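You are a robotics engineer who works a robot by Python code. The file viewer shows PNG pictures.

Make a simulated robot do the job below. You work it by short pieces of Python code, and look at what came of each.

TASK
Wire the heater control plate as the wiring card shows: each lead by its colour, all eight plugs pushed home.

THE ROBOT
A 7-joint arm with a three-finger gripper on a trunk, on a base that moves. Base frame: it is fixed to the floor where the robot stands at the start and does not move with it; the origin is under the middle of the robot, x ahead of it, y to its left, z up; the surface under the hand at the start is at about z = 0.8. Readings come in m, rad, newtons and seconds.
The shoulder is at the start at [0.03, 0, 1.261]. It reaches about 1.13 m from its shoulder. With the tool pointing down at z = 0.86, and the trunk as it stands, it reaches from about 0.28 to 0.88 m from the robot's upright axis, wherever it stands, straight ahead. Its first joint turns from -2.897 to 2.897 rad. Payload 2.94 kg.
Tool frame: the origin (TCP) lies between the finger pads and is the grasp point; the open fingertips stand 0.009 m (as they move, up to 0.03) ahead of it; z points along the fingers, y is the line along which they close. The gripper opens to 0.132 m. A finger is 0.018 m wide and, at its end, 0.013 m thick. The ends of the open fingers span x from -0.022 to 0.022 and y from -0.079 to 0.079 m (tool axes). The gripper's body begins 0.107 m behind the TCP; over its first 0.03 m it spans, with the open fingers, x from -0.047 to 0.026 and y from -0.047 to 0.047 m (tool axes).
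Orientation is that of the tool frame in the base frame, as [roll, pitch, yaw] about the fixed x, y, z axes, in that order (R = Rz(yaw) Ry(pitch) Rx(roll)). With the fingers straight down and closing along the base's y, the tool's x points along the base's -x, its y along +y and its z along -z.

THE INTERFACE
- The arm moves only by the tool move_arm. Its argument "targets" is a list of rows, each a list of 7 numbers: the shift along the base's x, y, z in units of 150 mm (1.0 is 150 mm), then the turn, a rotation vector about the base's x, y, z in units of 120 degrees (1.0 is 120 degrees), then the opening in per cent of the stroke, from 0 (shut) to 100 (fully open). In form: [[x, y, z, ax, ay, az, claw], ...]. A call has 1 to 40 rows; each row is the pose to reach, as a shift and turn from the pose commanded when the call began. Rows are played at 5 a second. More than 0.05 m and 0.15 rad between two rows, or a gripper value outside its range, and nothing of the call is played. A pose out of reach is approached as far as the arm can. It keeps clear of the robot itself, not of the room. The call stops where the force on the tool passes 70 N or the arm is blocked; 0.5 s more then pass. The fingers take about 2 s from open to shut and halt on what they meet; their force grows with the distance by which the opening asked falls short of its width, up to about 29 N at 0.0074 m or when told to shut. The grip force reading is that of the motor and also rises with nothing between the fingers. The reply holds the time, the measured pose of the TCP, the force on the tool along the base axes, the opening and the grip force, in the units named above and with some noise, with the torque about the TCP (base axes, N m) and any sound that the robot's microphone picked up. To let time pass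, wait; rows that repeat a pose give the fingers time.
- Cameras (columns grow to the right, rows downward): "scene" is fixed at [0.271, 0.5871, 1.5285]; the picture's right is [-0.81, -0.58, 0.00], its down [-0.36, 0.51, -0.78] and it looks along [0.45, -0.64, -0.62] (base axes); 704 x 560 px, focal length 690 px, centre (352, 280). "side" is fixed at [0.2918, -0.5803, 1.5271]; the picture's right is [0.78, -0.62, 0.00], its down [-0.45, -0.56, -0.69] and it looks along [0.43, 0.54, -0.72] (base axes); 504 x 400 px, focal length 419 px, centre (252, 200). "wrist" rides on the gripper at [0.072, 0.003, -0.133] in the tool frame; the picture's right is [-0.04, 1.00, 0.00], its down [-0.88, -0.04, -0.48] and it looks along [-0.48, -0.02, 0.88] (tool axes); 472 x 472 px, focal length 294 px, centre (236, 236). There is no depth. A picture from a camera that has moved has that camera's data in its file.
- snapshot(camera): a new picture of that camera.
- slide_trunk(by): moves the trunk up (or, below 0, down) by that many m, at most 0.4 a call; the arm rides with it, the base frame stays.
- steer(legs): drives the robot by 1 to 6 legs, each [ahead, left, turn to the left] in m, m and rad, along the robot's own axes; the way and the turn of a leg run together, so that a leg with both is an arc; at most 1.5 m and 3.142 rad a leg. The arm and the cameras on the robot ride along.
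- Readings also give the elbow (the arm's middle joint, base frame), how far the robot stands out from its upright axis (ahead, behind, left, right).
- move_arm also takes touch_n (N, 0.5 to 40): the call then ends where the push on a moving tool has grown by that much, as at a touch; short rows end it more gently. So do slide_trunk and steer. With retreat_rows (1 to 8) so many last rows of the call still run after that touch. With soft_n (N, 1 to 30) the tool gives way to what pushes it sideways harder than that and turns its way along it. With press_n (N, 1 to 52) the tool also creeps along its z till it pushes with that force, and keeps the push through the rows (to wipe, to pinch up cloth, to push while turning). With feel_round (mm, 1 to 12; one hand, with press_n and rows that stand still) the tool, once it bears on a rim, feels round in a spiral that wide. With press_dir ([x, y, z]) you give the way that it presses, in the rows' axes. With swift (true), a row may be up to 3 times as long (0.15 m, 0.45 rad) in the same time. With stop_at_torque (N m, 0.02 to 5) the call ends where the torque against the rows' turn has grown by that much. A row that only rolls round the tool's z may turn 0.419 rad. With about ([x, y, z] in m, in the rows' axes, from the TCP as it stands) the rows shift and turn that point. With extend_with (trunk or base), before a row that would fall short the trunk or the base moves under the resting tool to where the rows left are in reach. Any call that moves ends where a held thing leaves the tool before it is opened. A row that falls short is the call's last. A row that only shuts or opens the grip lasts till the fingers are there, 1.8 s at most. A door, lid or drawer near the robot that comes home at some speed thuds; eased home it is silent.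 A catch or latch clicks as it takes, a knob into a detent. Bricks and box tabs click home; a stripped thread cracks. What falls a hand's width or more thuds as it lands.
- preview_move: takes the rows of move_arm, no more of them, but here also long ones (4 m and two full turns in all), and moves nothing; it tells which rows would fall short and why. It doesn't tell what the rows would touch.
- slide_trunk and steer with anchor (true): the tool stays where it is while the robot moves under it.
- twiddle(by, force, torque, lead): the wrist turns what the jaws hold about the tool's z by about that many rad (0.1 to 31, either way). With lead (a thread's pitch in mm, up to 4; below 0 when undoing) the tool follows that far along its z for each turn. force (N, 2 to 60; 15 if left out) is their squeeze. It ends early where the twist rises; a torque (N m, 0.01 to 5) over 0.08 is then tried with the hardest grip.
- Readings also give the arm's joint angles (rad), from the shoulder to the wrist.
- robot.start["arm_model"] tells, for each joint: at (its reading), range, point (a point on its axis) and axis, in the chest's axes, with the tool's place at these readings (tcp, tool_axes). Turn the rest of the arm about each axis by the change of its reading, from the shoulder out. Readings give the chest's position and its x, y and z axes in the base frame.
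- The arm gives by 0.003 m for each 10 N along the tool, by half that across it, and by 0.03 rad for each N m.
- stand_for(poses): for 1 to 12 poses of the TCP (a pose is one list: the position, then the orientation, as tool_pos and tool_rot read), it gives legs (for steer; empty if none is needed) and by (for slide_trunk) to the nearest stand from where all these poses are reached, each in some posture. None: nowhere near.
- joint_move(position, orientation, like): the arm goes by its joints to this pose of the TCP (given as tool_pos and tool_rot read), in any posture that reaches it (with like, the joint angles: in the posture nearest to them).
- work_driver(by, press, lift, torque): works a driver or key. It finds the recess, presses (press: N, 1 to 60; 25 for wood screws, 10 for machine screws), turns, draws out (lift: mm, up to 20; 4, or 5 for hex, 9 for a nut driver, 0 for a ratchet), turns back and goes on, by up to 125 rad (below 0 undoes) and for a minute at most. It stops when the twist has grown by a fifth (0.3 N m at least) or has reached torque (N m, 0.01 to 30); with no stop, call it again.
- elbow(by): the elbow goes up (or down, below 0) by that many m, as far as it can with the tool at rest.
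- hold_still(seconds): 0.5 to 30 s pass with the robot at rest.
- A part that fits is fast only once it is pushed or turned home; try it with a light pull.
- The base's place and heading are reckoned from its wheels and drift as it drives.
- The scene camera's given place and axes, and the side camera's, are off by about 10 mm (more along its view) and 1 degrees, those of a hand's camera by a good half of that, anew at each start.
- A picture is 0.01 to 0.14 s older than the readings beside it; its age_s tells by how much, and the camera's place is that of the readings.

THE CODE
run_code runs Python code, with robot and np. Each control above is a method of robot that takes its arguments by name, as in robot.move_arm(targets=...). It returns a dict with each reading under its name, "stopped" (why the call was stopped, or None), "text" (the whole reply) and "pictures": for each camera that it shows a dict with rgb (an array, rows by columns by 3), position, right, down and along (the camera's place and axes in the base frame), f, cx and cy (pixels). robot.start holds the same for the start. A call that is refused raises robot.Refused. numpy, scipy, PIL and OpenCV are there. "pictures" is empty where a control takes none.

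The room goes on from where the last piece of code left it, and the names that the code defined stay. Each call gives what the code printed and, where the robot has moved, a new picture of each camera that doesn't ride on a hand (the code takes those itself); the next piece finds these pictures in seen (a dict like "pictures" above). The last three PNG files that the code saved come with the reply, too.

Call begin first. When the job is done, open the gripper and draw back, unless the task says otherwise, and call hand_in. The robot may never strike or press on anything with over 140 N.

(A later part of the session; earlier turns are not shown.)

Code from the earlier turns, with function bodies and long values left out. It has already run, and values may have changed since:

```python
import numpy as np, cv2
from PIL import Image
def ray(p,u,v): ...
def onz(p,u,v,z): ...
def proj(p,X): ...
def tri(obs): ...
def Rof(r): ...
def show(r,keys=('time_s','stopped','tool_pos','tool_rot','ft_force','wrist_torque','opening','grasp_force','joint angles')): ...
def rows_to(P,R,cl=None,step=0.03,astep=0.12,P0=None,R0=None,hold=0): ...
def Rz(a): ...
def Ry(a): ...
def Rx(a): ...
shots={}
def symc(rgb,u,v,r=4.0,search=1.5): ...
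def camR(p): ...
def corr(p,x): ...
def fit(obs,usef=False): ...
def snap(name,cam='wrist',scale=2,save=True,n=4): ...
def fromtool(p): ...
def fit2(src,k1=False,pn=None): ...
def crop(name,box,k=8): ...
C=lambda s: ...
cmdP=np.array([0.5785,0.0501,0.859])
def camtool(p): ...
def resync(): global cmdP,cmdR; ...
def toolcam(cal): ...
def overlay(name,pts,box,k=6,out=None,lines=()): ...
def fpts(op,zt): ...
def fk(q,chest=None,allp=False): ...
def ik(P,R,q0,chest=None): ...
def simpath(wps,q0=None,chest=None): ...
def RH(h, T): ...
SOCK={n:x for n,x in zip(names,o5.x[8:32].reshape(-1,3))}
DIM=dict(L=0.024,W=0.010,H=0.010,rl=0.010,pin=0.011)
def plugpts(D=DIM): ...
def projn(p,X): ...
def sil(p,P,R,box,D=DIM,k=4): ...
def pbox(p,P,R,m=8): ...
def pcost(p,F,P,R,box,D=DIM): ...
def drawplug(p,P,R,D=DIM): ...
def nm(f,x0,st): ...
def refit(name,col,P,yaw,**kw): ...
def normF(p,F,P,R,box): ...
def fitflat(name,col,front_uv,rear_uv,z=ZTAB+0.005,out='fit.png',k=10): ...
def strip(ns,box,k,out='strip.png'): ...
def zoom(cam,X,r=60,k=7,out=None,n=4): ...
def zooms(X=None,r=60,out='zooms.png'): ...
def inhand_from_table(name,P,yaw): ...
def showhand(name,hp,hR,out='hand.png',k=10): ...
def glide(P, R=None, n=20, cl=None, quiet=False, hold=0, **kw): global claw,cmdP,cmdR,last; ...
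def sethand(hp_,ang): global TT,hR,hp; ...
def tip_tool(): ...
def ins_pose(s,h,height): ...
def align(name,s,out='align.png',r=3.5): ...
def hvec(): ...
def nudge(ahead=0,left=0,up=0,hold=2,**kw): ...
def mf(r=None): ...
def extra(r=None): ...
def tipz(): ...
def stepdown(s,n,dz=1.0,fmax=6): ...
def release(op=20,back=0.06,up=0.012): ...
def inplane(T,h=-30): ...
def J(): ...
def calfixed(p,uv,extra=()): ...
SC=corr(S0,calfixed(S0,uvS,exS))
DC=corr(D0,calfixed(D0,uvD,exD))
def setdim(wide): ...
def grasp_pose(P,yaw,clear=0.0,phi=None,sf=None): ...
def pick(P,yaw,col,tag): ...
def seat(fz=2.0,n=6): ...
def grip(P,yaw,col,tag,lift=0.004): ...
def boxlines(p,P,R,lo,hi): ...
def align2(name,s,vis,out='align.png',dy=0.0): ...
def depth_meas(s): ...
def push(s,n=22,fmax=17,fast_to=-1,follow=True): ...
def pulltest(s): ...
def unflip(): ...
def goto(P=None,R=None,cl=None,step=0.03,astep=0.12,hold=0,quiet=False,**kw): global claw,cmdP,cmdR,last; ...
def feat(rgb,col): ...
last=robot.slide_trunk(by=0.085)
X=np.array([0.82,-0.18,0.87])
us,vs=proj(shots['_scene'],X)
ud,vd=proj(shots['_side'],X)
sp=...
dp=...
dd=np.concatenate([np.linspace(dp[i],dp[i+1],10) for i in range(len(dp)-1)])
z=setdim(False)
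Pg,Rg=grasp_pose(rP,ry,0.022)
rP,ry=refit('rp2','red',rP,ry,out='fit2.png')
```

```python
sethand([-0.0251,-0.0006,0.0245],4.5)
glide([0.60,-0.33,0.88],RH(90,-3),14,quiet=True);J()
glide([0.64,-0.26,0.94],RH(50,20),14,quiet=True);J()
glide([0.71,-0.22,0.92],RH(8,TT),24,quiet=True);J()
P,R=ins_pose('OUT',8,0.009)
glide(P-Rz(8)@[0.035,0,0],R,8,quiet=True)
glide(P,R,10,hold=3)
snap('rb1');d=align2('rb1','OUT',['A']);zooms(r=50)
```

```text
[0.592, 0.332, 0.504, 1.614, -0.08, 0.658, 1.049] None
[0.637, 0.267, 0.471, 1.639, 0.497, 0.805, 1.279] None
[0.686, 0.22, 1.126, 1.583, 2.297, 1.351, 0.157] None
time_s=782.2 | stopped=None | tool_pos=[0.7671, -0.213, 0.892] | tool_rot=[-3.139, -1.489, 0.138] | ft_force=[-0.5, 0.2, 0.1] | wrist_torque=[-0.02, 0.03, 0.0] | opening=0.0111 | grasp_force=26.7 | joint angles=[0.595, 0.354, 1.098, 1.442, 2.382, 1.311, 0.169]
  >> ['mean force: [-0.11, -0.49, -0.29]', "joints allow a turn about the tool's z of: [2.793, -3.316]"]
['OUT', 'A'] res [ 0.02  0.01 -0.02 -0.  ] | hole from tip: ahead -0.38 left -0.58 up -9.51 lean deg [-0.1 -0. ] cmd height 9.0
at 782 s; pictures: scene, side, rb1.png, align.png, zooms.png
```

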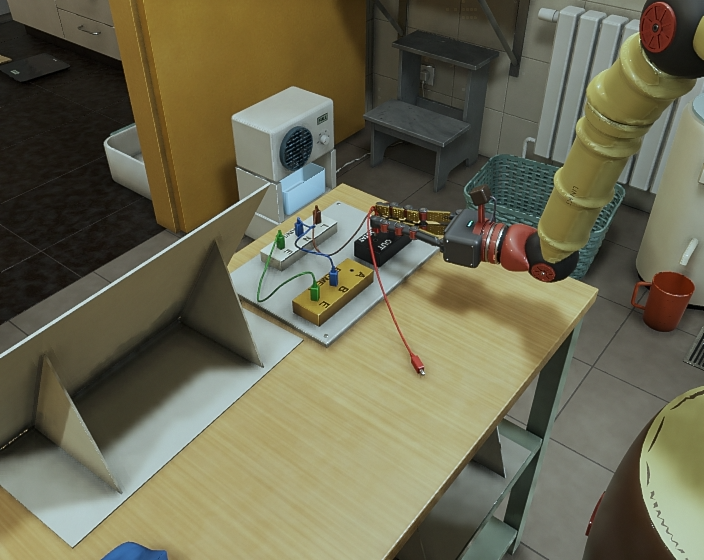

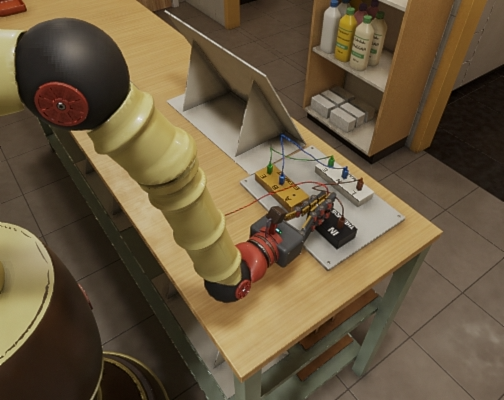

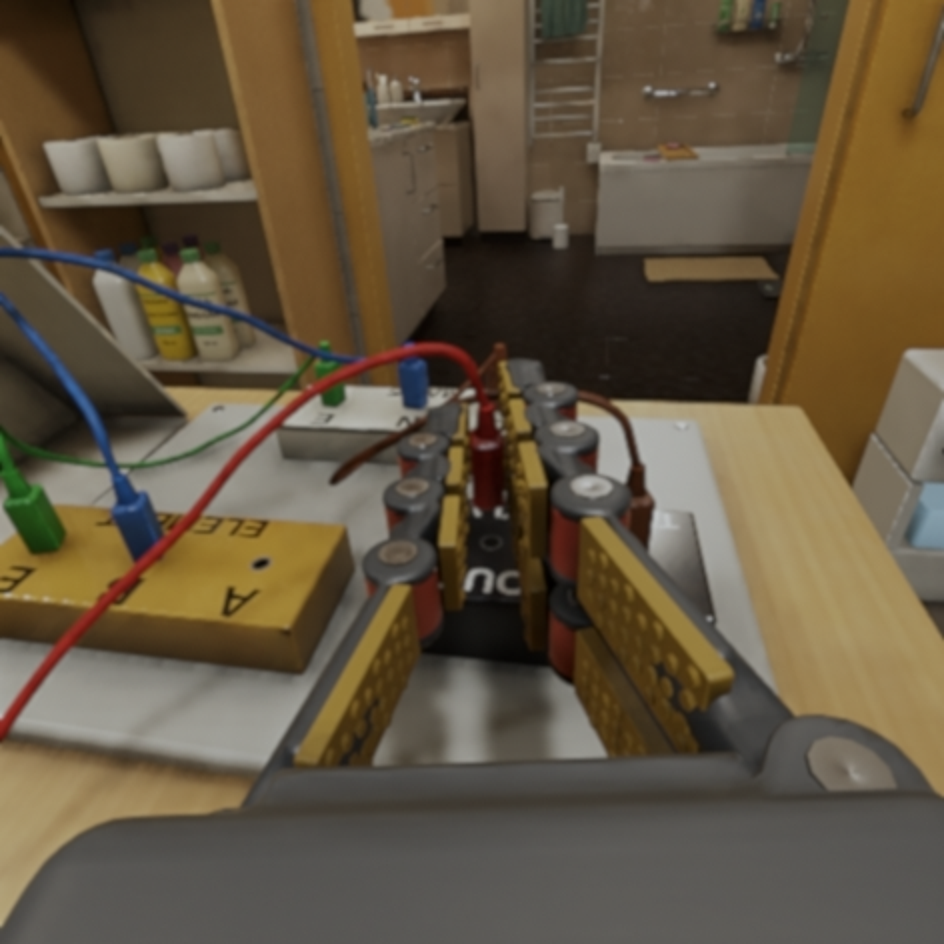

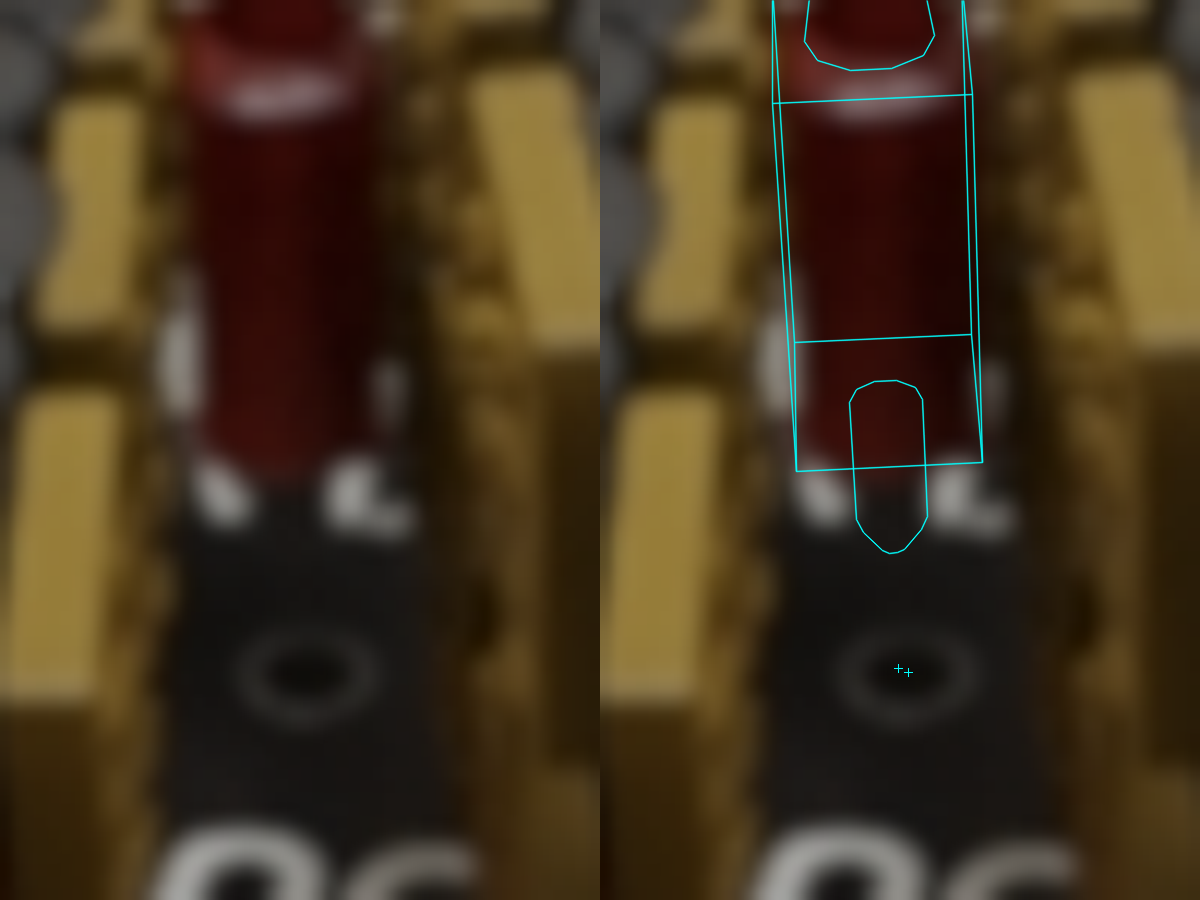

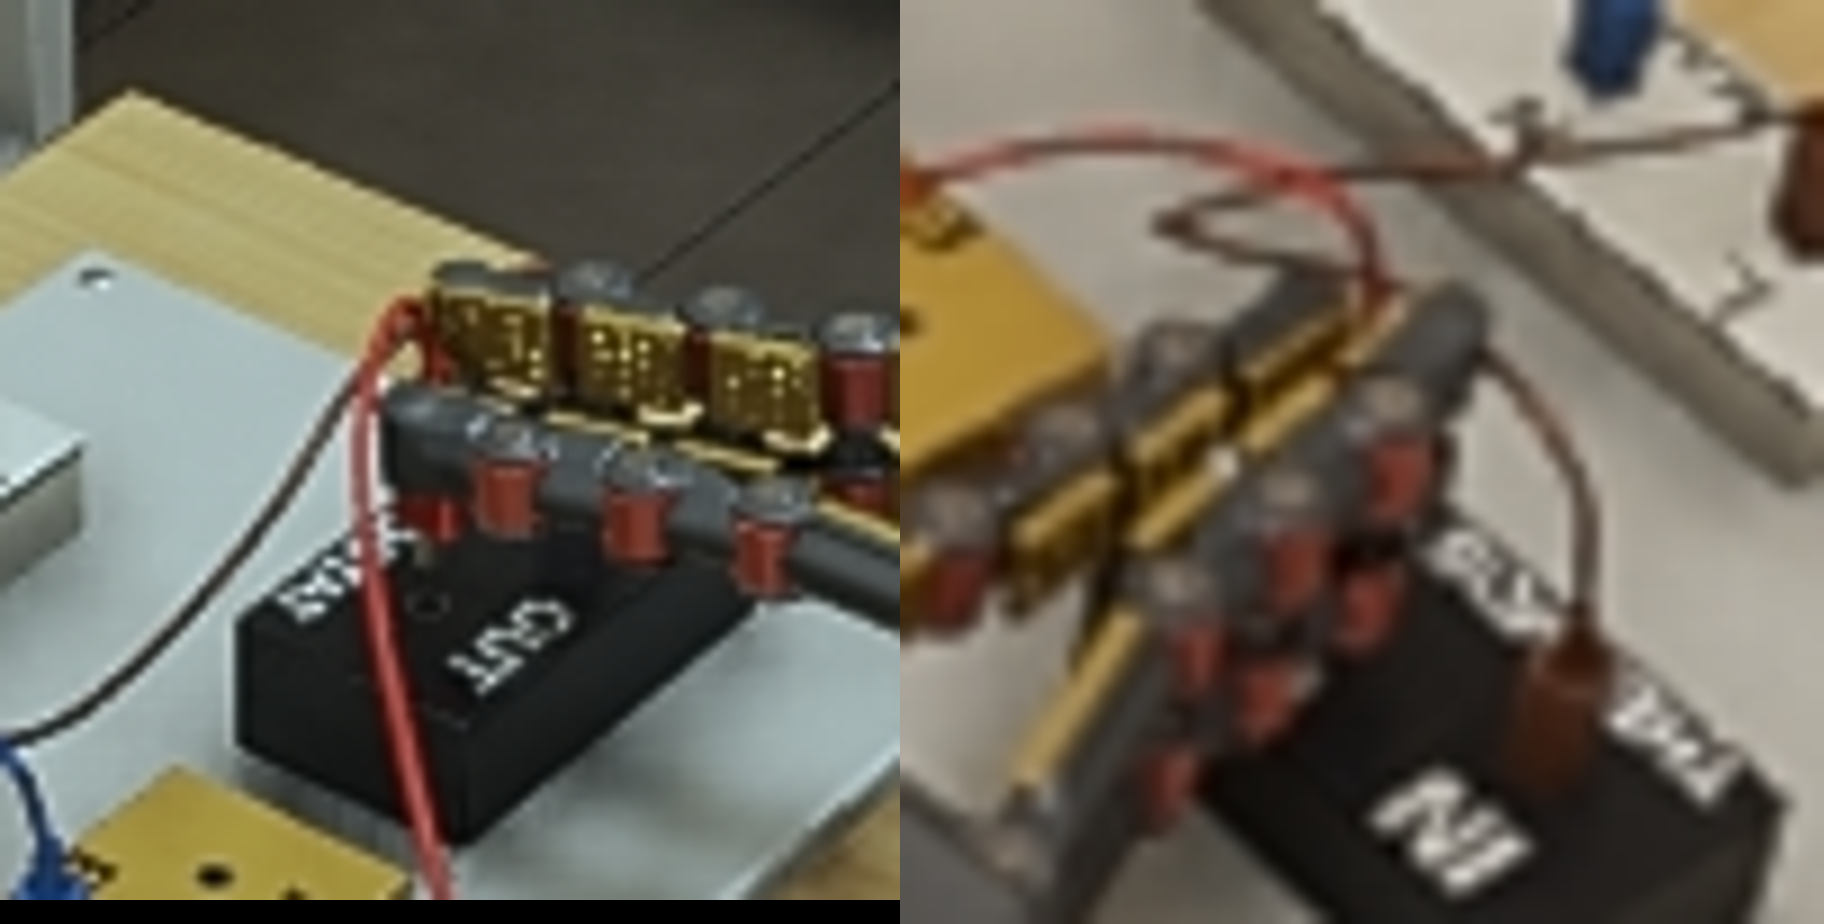

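```python
nudge(d[0]+0.2,d[1],-4,hold=3);snap('rb2',save=False);d=align2('rb2','OUT',['A'],out=None)
nudge(np.clip(d[0]+0.3,-0.6,0.6),np.clip(d[1]-0.1,-1,1),0)
ok=push('OUT');print(ok)
if ok: pulltest('OUT');release(op=16,back=0.06,up=0.012)
snap('rr1');zooms(SOCK['OUT']+[0,0,0.02],r=60)
```

```text
['OUT', 'A'] res [ 0.03 -0.02 -0.04  0.01] | hole from tip: ahead -0.10 left -0.71 up -5.64 lean deg [-0.1 -0. ] cmd height 5.0
cmd 0.0 meas 1.1 F [-0.3  0.  -0.2] 0.0111 []
cmd 1.0 meas 1.3 F [0.6 1.6 0.3] 0.0111 []
cmd 2.0 meas 1.3 F [0.8 2.5 1.4] 0.0111 []
cmd 3.0 meas 2.6 F [-0.6  1.8  2.2] 0.0111 []
cmd 4.0 meas 3.0 F [-0.3  0.1  3.3] 0.0111 []
cmd 5.0 meas 3.3 F [-1.5  0.8  4. ] 0.0111 []
cmd 6.0 meas 3.5 F [1.1 0.9 3.7] 0.0111 []
cmd 7.0 meas 4.0 F [-1.2  1.8  5.7] 0.0111 []
cmd 8.0 meas 4.2 F [0.6 1.2 5.8] 0.0111 []
cmd 9.0 meas 6.4 F [-1.7  1.8  8.3] 0.0111 []
cmd 10.0 meas 6.6 F [-1.4  0.6  8.7] 0.0111 []
cmd 11.0 meas 6.8 F [-2.2  0.3 10.3] 0.0111 []
cmd 12.0 meas 9.2 F [0.6 1.2 8.2] 0.0111 ['heard: snap']
cmd 13.0 meas 8.9 F [0.7 1.4 7.9] 0.0111 []
cmd 14.0 meas 10.5 F [0.6 1.3 7.8] 0.0111 []
cmd 15.0 meas 10.7 F [-1.6  1.  11. ] 0.0111 []
cmd 16.0 meas 10.7 F [-0.8  2.  12.9] 0.0111 []
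cmd 17.0 meas 10.7 F [-1.3  2.8 15.2] 0.0111 []
True
cmd 10.0 meas 10.6 F [ 1.  -1.8  0. ] []
cmd 9.2 meas 10.6 F [ 3.  -2.6 -3.2] []
unloaded [ 3.12 -1.57 -0.84]
opened 0.0208 [ 0.56 -0.44 -0.04] []
time_s=818.4 | stopped=None | tool_pos=[0.7079, -0.2206, 0.8859] | tool_rot=[-3.131, -1.49, 0.129] | ft_force=[0.5, 0.8, -0.1] | wrist_torque=[-0.02, -0.01, -0.01] | opening=0.0208 | grasp_force=0.1 | joint angles=[0.695, 0.304, 1.143, 1.527, 2.295, 1.382, 0.124]
  >> ['mean force: [-0.39, -0.13, -0.27]', "joints allow a turn about the tool's z of: [2.967, -3.316]"]
at 818 s; pictures: scene, side, rr1.png, zooms.png
```

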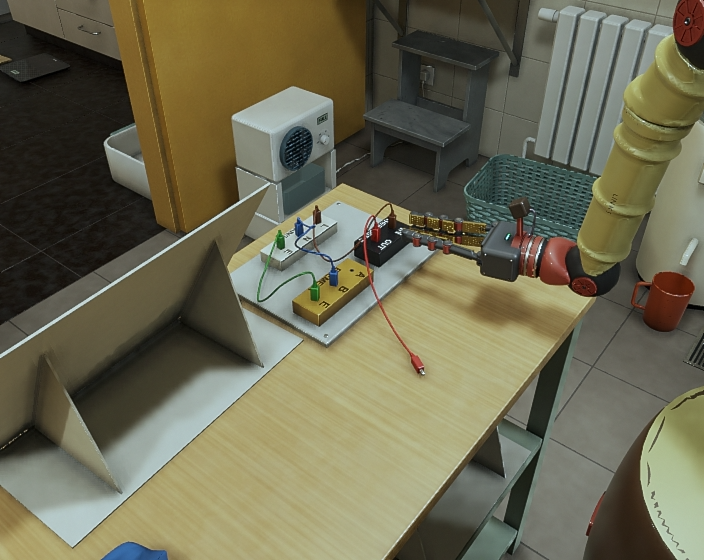

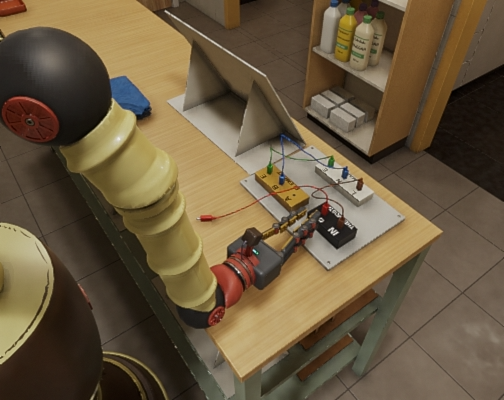

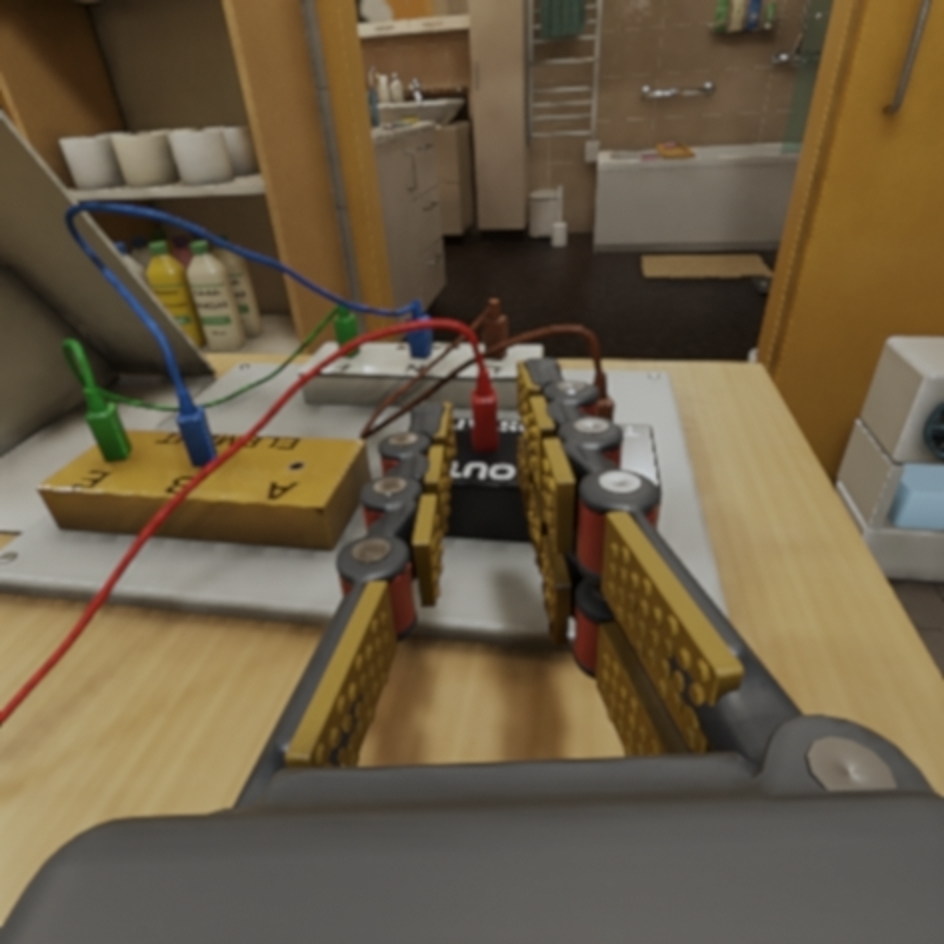

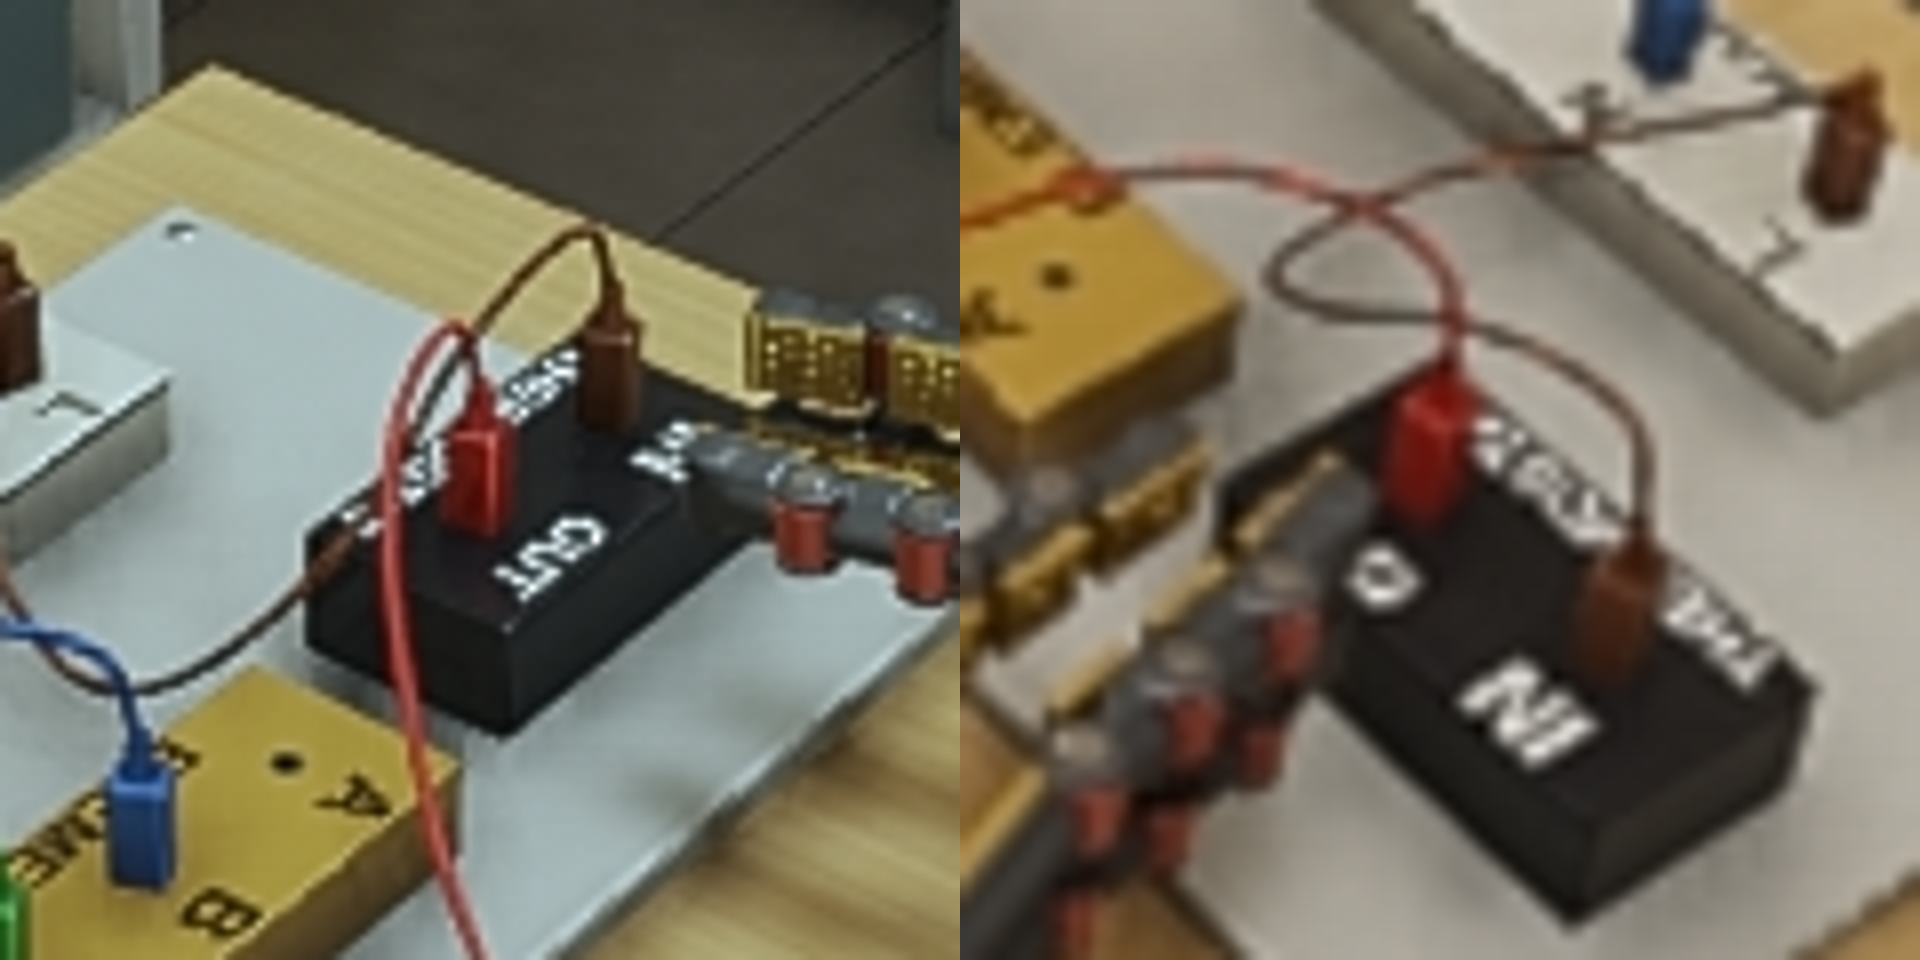

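```python
print(cmdP, J())
goto([0.68,-0.22,1.0],RH(20,70))
goto([0.61,-0.16,1.0],RH(35,0))
print(J())
```

```text
[0.695, 0.304, 1.143, 1.527, 2.295, 1.382, 0.124] None
[ 0.7074 -0.2218  0.8876] None
time_s=819.6 | stopped=None | tool_pos=[0.6792, -0.219, 0.9977] | tool_rot=[-3.127, -1.217, 0.329] | ft_force=[0.6, -0.7, 0.0] | wrist_torque=[0.05, -0.01, 0.03] | opening=0.0208 | grasp_force=0.0 | joint angles=[0.777, 0.024, 0.88, 1.756, 1.806, 1.052, 0.504]
  >> ["joints allow a turn about the tool's z of: [2.618, -3.84]"]
time_s=822.3 | stopped=None | tool_pos=[0.6081, -0.158, 1.0002] | tool_rot=[-3.137, 0.0, 0.604] | ft_force=[0.1, -0.3, -1.0] | wrist_torque=[0.0, -0.03, 0.01] | opening=0.0208 | grasp_force=0.1 | joint angles=[0.326, 0.161, 0.276, 1.869, 0.003, 0.834, 2.211]
  >> ["joints allow a turn about the tool's z of: [0.698, -5.236]"]
[0.326, 0.161, 0.276, 1.869, 0.003, 0.834, 2.211] None
None
at 822 s; pictures: scene, side
```

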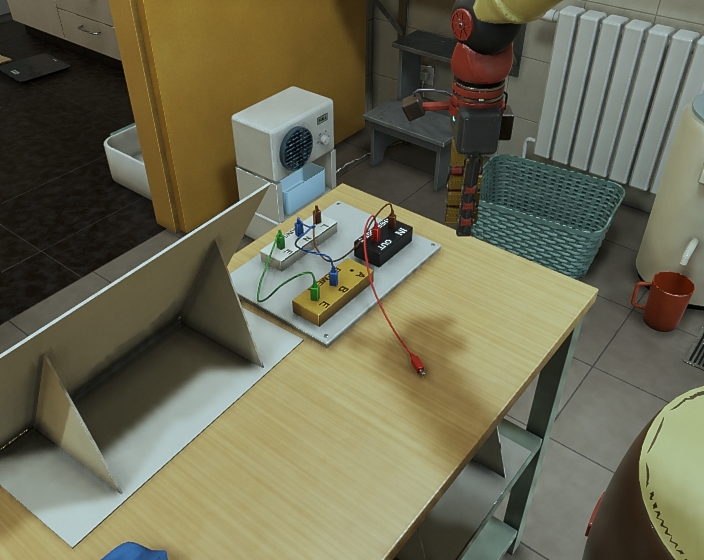

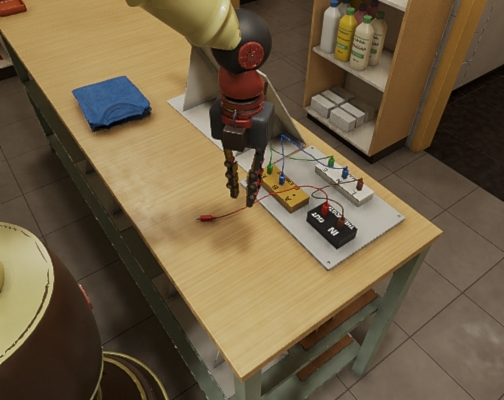

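```python
snap('s0','scene',save=False)
crop('s0',(395,340,440,385),14)
a=onz(SC,421,371,0.806);b=onz(SC,413,356,0.806);h=np.degrees(np.arctan2(*(b-a)[1::-1]));print(a,b,h)
goto([0.59,-0.10,1.0],RH(150,0),quiet=True)
goto([0.59,-0.06,1.0],RH(260,0),cl=32)
print(J())
```

```text
[ 0.5851 -0.023   0.806 ] [ 0.6105 -0.0424  0.806 ] -37.46288633758215
time_s=830.2 | stopped=None | tool_pos=[0.5894, -0.0574, 0.9995] | tool_rot=[-3.141, -0.001, -1.747] | ft_force=[-0.1, 0.7, -0.9] | wrist_torque=[0.0, -0.04, -0.01] | opening=0.0422 | grasp_force=0.1 | joint angles=[0.133, 0.049, 0.335, 1.953, 0.002, 0.801, -1.524]
  >> ["joints allow a turn about the tool's z of: [4.538, -1.396]"]
[0.133, 0.049, 0.335, 1.953, 0.002, 0.801, -1.524] None
None
at 830 s; pictures: scene, side
```

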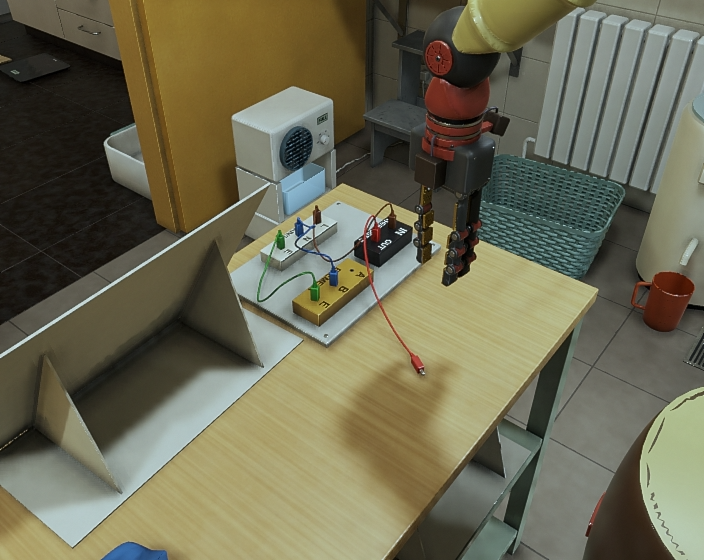

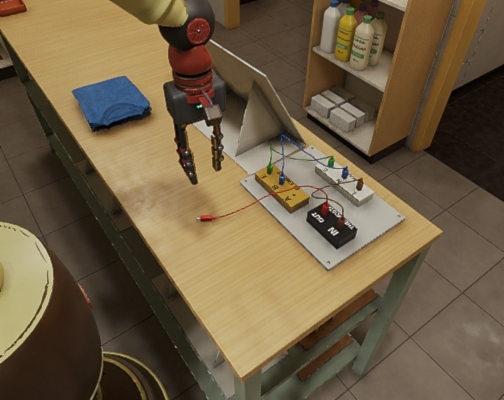

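```python
goto([b[0]-0.003,b[1]+0.004,0.885],RH(h,-3),hold=3);snap('r2a')
```

```text
time_s=833.1 | stopped=None | tool_pos=[0.6073, -0.0385, 0.8844] | tool_rot=[-3.14, 0.055, -0.653] | ft_force=[-0.6, 0.1, 0.1] | wrist_torque=[-0.03, 0.03, -0.02] | opening=0.0422 | grasp_force=0.1 | joint angles=[0.101, 0.232, 0.445, 1.876, 0.052, 0.628, -2.63]
  >> ['mean force: [0.23, 0.01, -0.29]', "joints allow a turn about the tool's z of: [5.585, -0.349]"]
at 833 s; pictures: scene, side, r2a.png
```

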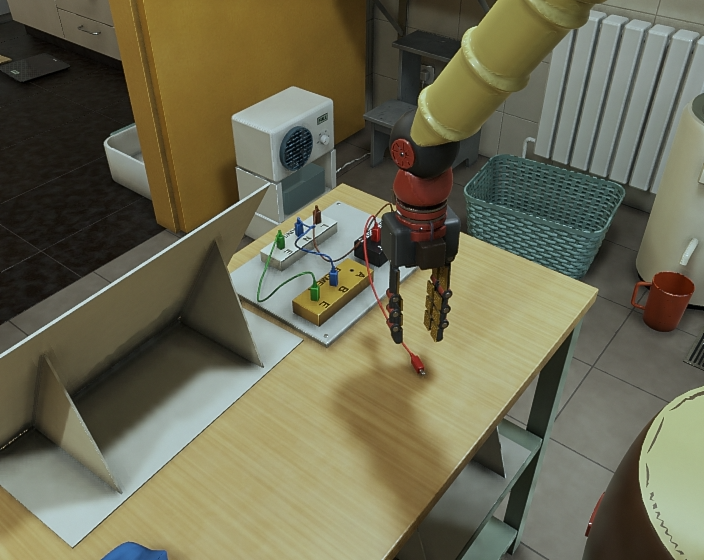

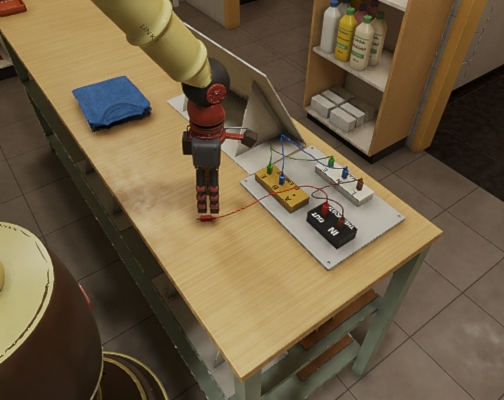

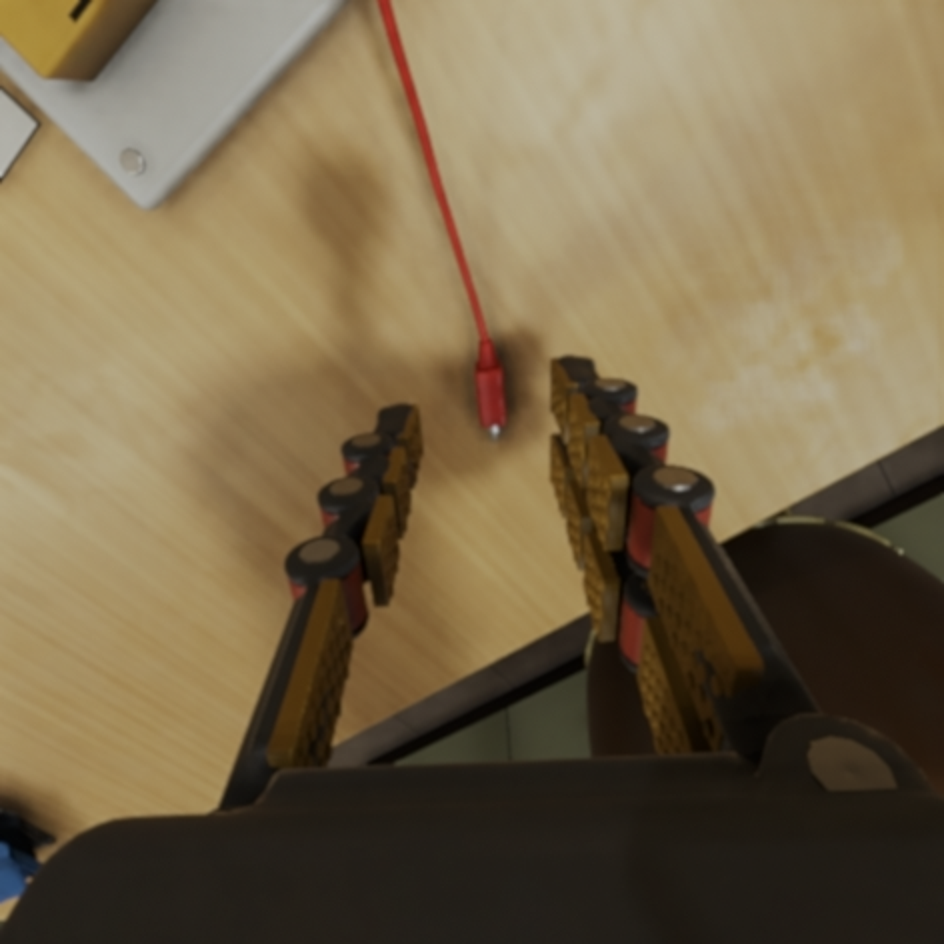

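```python
z=setdim(False);Pn,yn=fitflat('r2a','red',(246.5,211),(244,184),z=z,out='fitn.png')
z=setdim(True);Pw,yw=fitflat('r2a','red',(246.5,211),(244,184),z=z,out='fitw.png')
crop('r2a',(220,160,270,230),12)
```

```text
r2a red front [ 0.5866 -0.0264  0.8069] yaw 145.2 cost 0.03
r2a red front [ 0.5858 -0.0259  0.8057] yaw 145.7 cost 0.061
at 833 s; pictures: fitn.png, fitw.png
```

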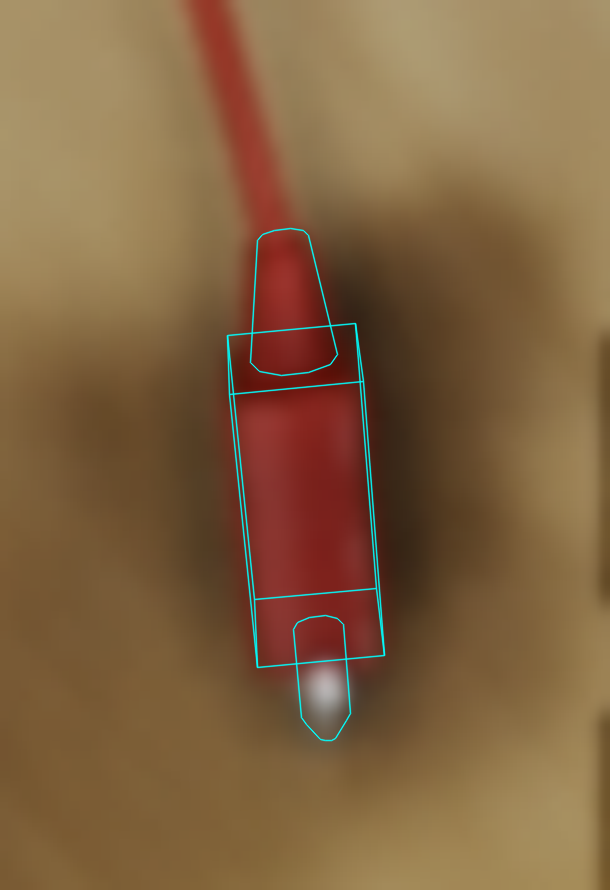

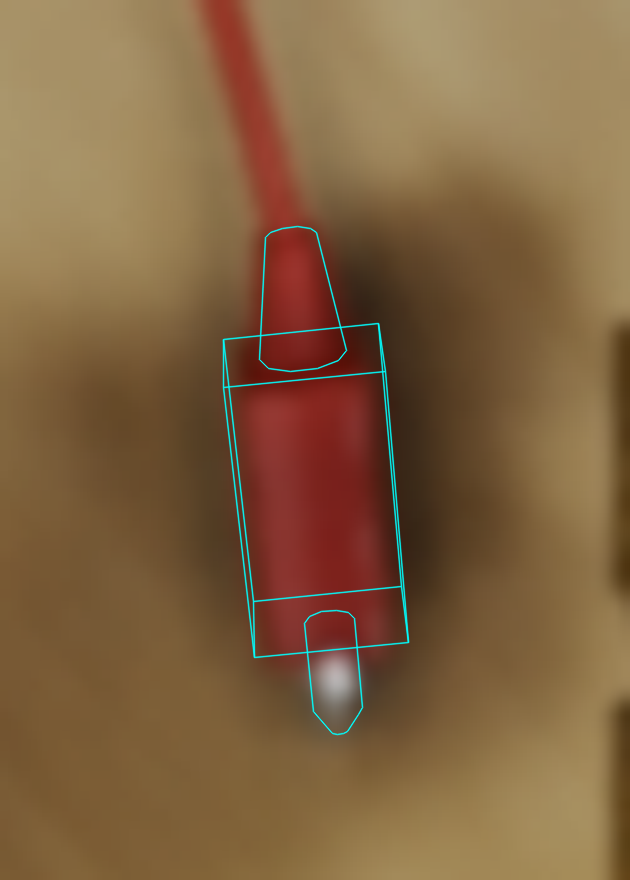

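```python
z=setdim(False);PHI=4.5;SF=0.0235
P,yaw=Pn,yn
goto(*grasp_pose(P,yaw,0.022),cl=21,hold=4);snap('r2b',save=False)
P,yaw=refit('r2b','red',P,yaw)
```

```text
time_s=834.4 | stopped=None | tool_pos=[0.6068, -0.0398, 0.8517] | tool_rot=[-3.141, 0.084, -0.608] | ft_force=[-0.1, -0.4, -0.1] | wrist_torque=[0.02, 0.02, -0.01] | opening=0.028 | grasp_force=0.1 | joint angles=[0.112, 0.304, 0.471, 1.847, 0.075, 0.59, -2.707]
  >> ['mean force: [0.34, 0.04, -0.36]', "joints allow a turn about the tool's z of: [5.585, -0.175]"]
r2b red front [ 0.5864 -0.0274  0.8069] yaw 145.5 cost 0.05
at 834 s; pictures: scene, side, fit.png
```

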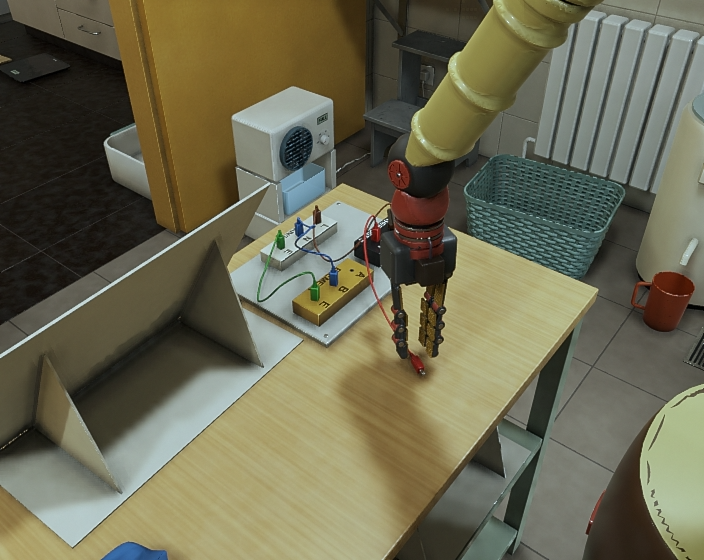

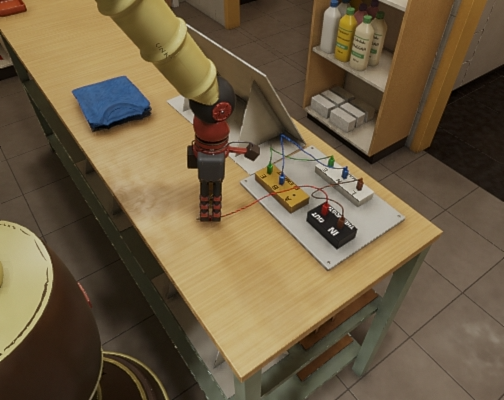

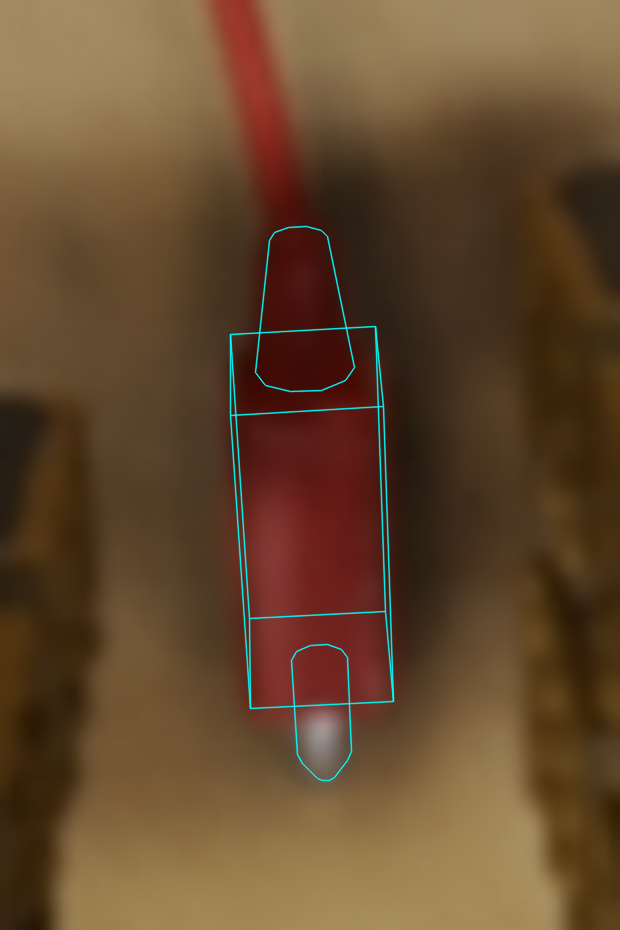

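```python
pick(P,yaw,'red','r2')
im=crop('r2a',(200,165,290,285),8)
print(type(im))
if im is not None:
    (im if hasattr(im,'save') else Image.fromarray(im)).save('crop.png')
```

```text
RESYNC off 0.005
time_s=837.7 | stopped=stopped in row 10: the force on the tool changed by as much as was asked; the commanded pose now lies on the row's line, as far along as the tool got | tool_pos=[0.6078, -0.042, 0.8308] | tool_rot=[-3.141, 0.084, -0.609] | ft_force=[1.0, -0.7, 0.8] | wrist_torque=[-0.05, -0.01, 0.0] | opening=0.0188 | grasp_force=0.1 | joint angles=[0.115, 0.337, 0.49, 1.831, 0.079, 0.553, -2.712]
  >> ["joints allow a turn about the tool's z of: [5.585, -0.175]", "stopped in row 10: the force on the tool changed by as much as was asked; the commanded pose now lies on the row's line, as far along as the tool got"]
touch at [ 0.6065 -0.0416  0.8307] expected 0.8298407102504203
<class 'PIL.Image.Image'>
at 838 s; pictures: scene, side, crop.png
```

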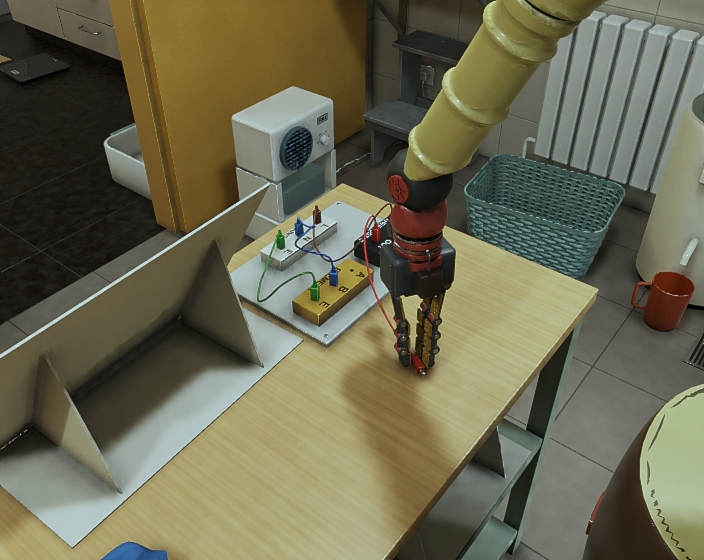

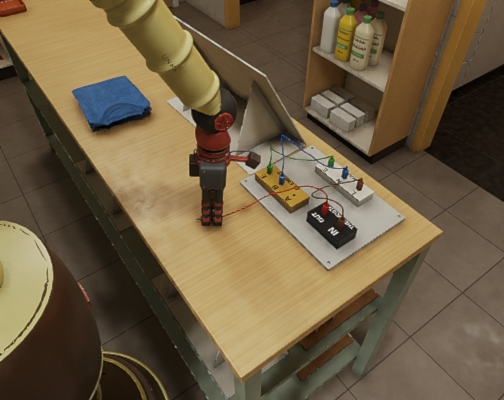

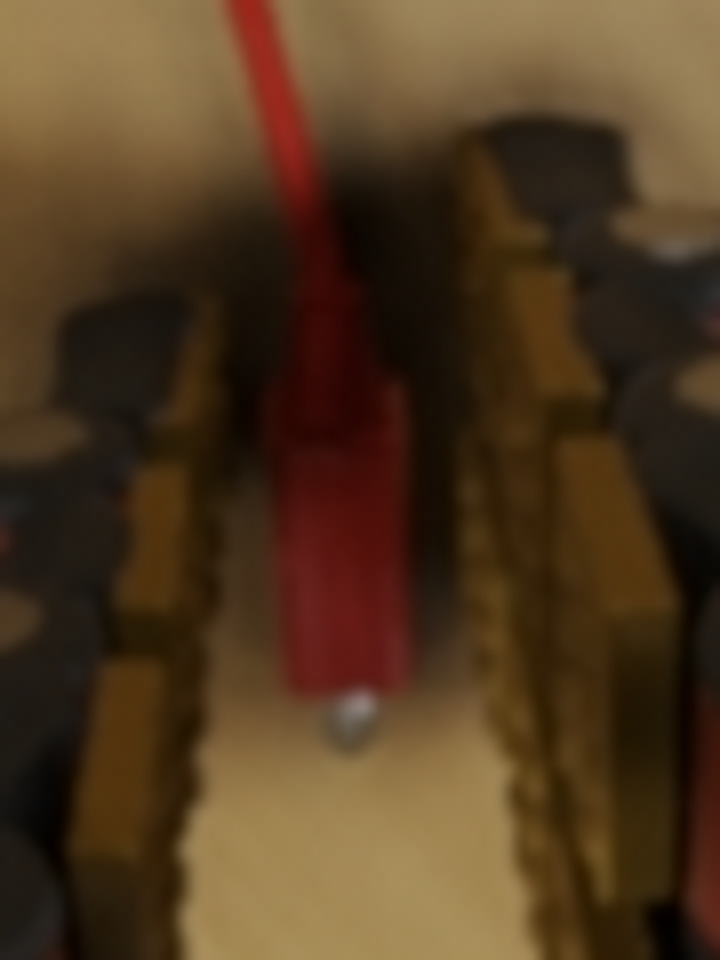

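```python
nudge(up=1,hold=2)
goto(cmdP-Rz(yaw)@[0.0007,0,0],step=0.002,hold=3,quiet=True)
goto(cl=(DIM['W']+0.004)/0.132*100,hold=4,quiet=True)
seat(1.2,8)
grip(P,yaw,'red','r2',0.010)
```

```text
seated [ 0.607  -0.042   0.8297] [0.6077, -0.041, 0.8297] [-0.66  0.47  1.25] 0.0151
0.011 13.5 [-0.23  0.19  1.17]
0.0108 26.8 [0.03 0.02 1.39]
r2b red front [ 0.5873 -0.026   0.8069] yaw 143.2 cost 0.1
in hand [-0.0231 -0.0008  0.0258] 4.7987721458536186 -0.04266476229913484
0.0112 26.6 []
at 852 s; pictures: scene, side, hand.png
```

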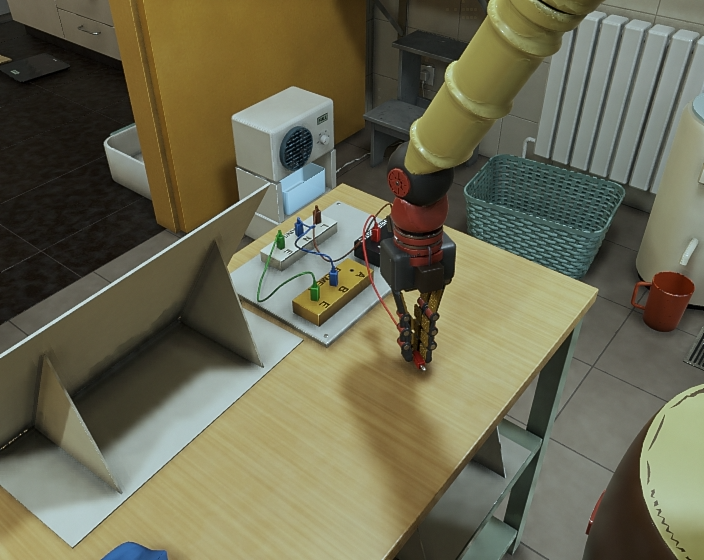

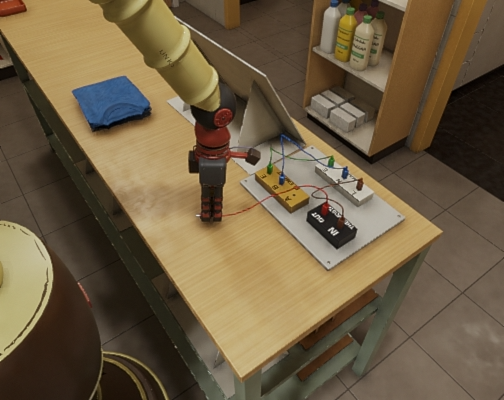

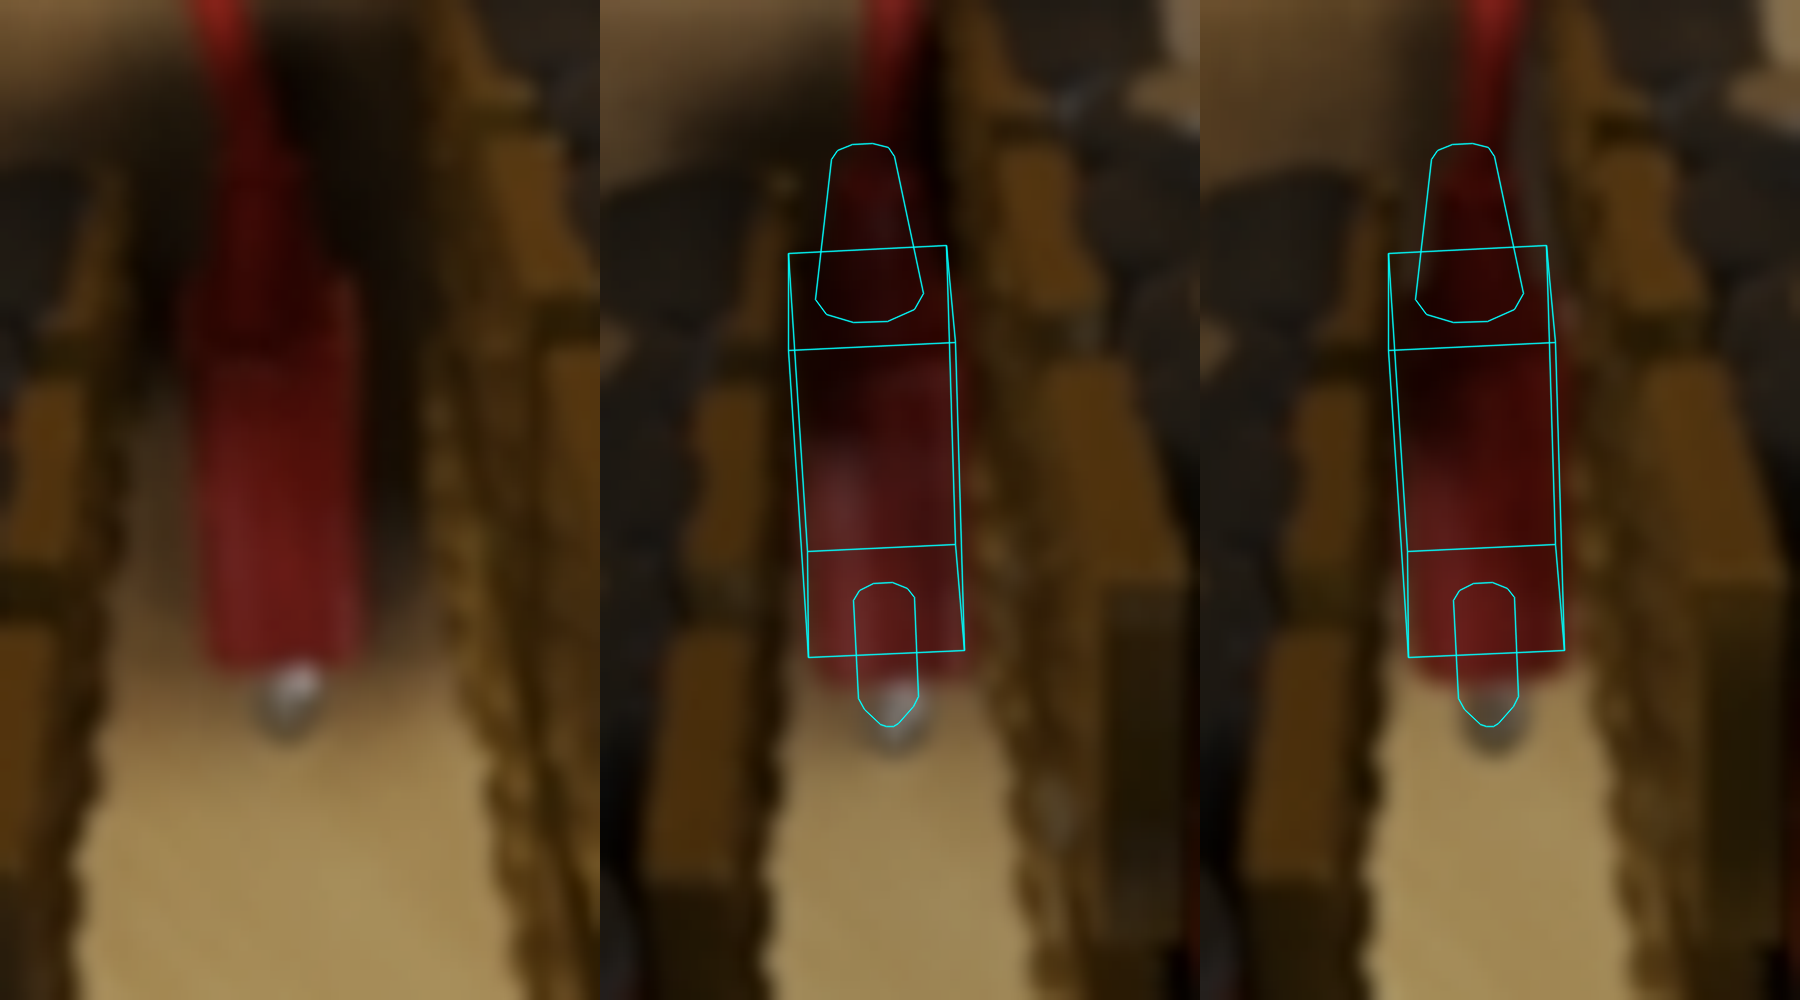

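```python
sethand([-0.0245,-0.0006,0.0245],4.5)
glide([0.62,-0.05,0.90],RH(-33,-2),n=14,quiet=True)
glide([0.66,-0.06,1.02],inplane(0),n=18,hold=2)
snap('r2d');print(mf())
```

```text
time_s=859.0 | stopped=None | tool_pos=[0.6608, -0.059, 1.0201] | tool_rot=[-3.141, -0.001, -0.52] | ft_force=[0.4, -0.5, 0.7] | wrist_torque=[0.02, 0.0, -0.03] | opening=0.0112 | grasp_force=26.7 | joint angles=[0.117, 0.173, 0.314, 1.752, 0.0, 0.897, -2.735]
  >> ['mean force: [0.33, -0.09, 0.23]', "joints allow a turn about the tool's z of: [5.76, -0.175]"]
[ 0.33 -0.09  0.23]
at 859 s; pictures: scene, side, r2d.png
```

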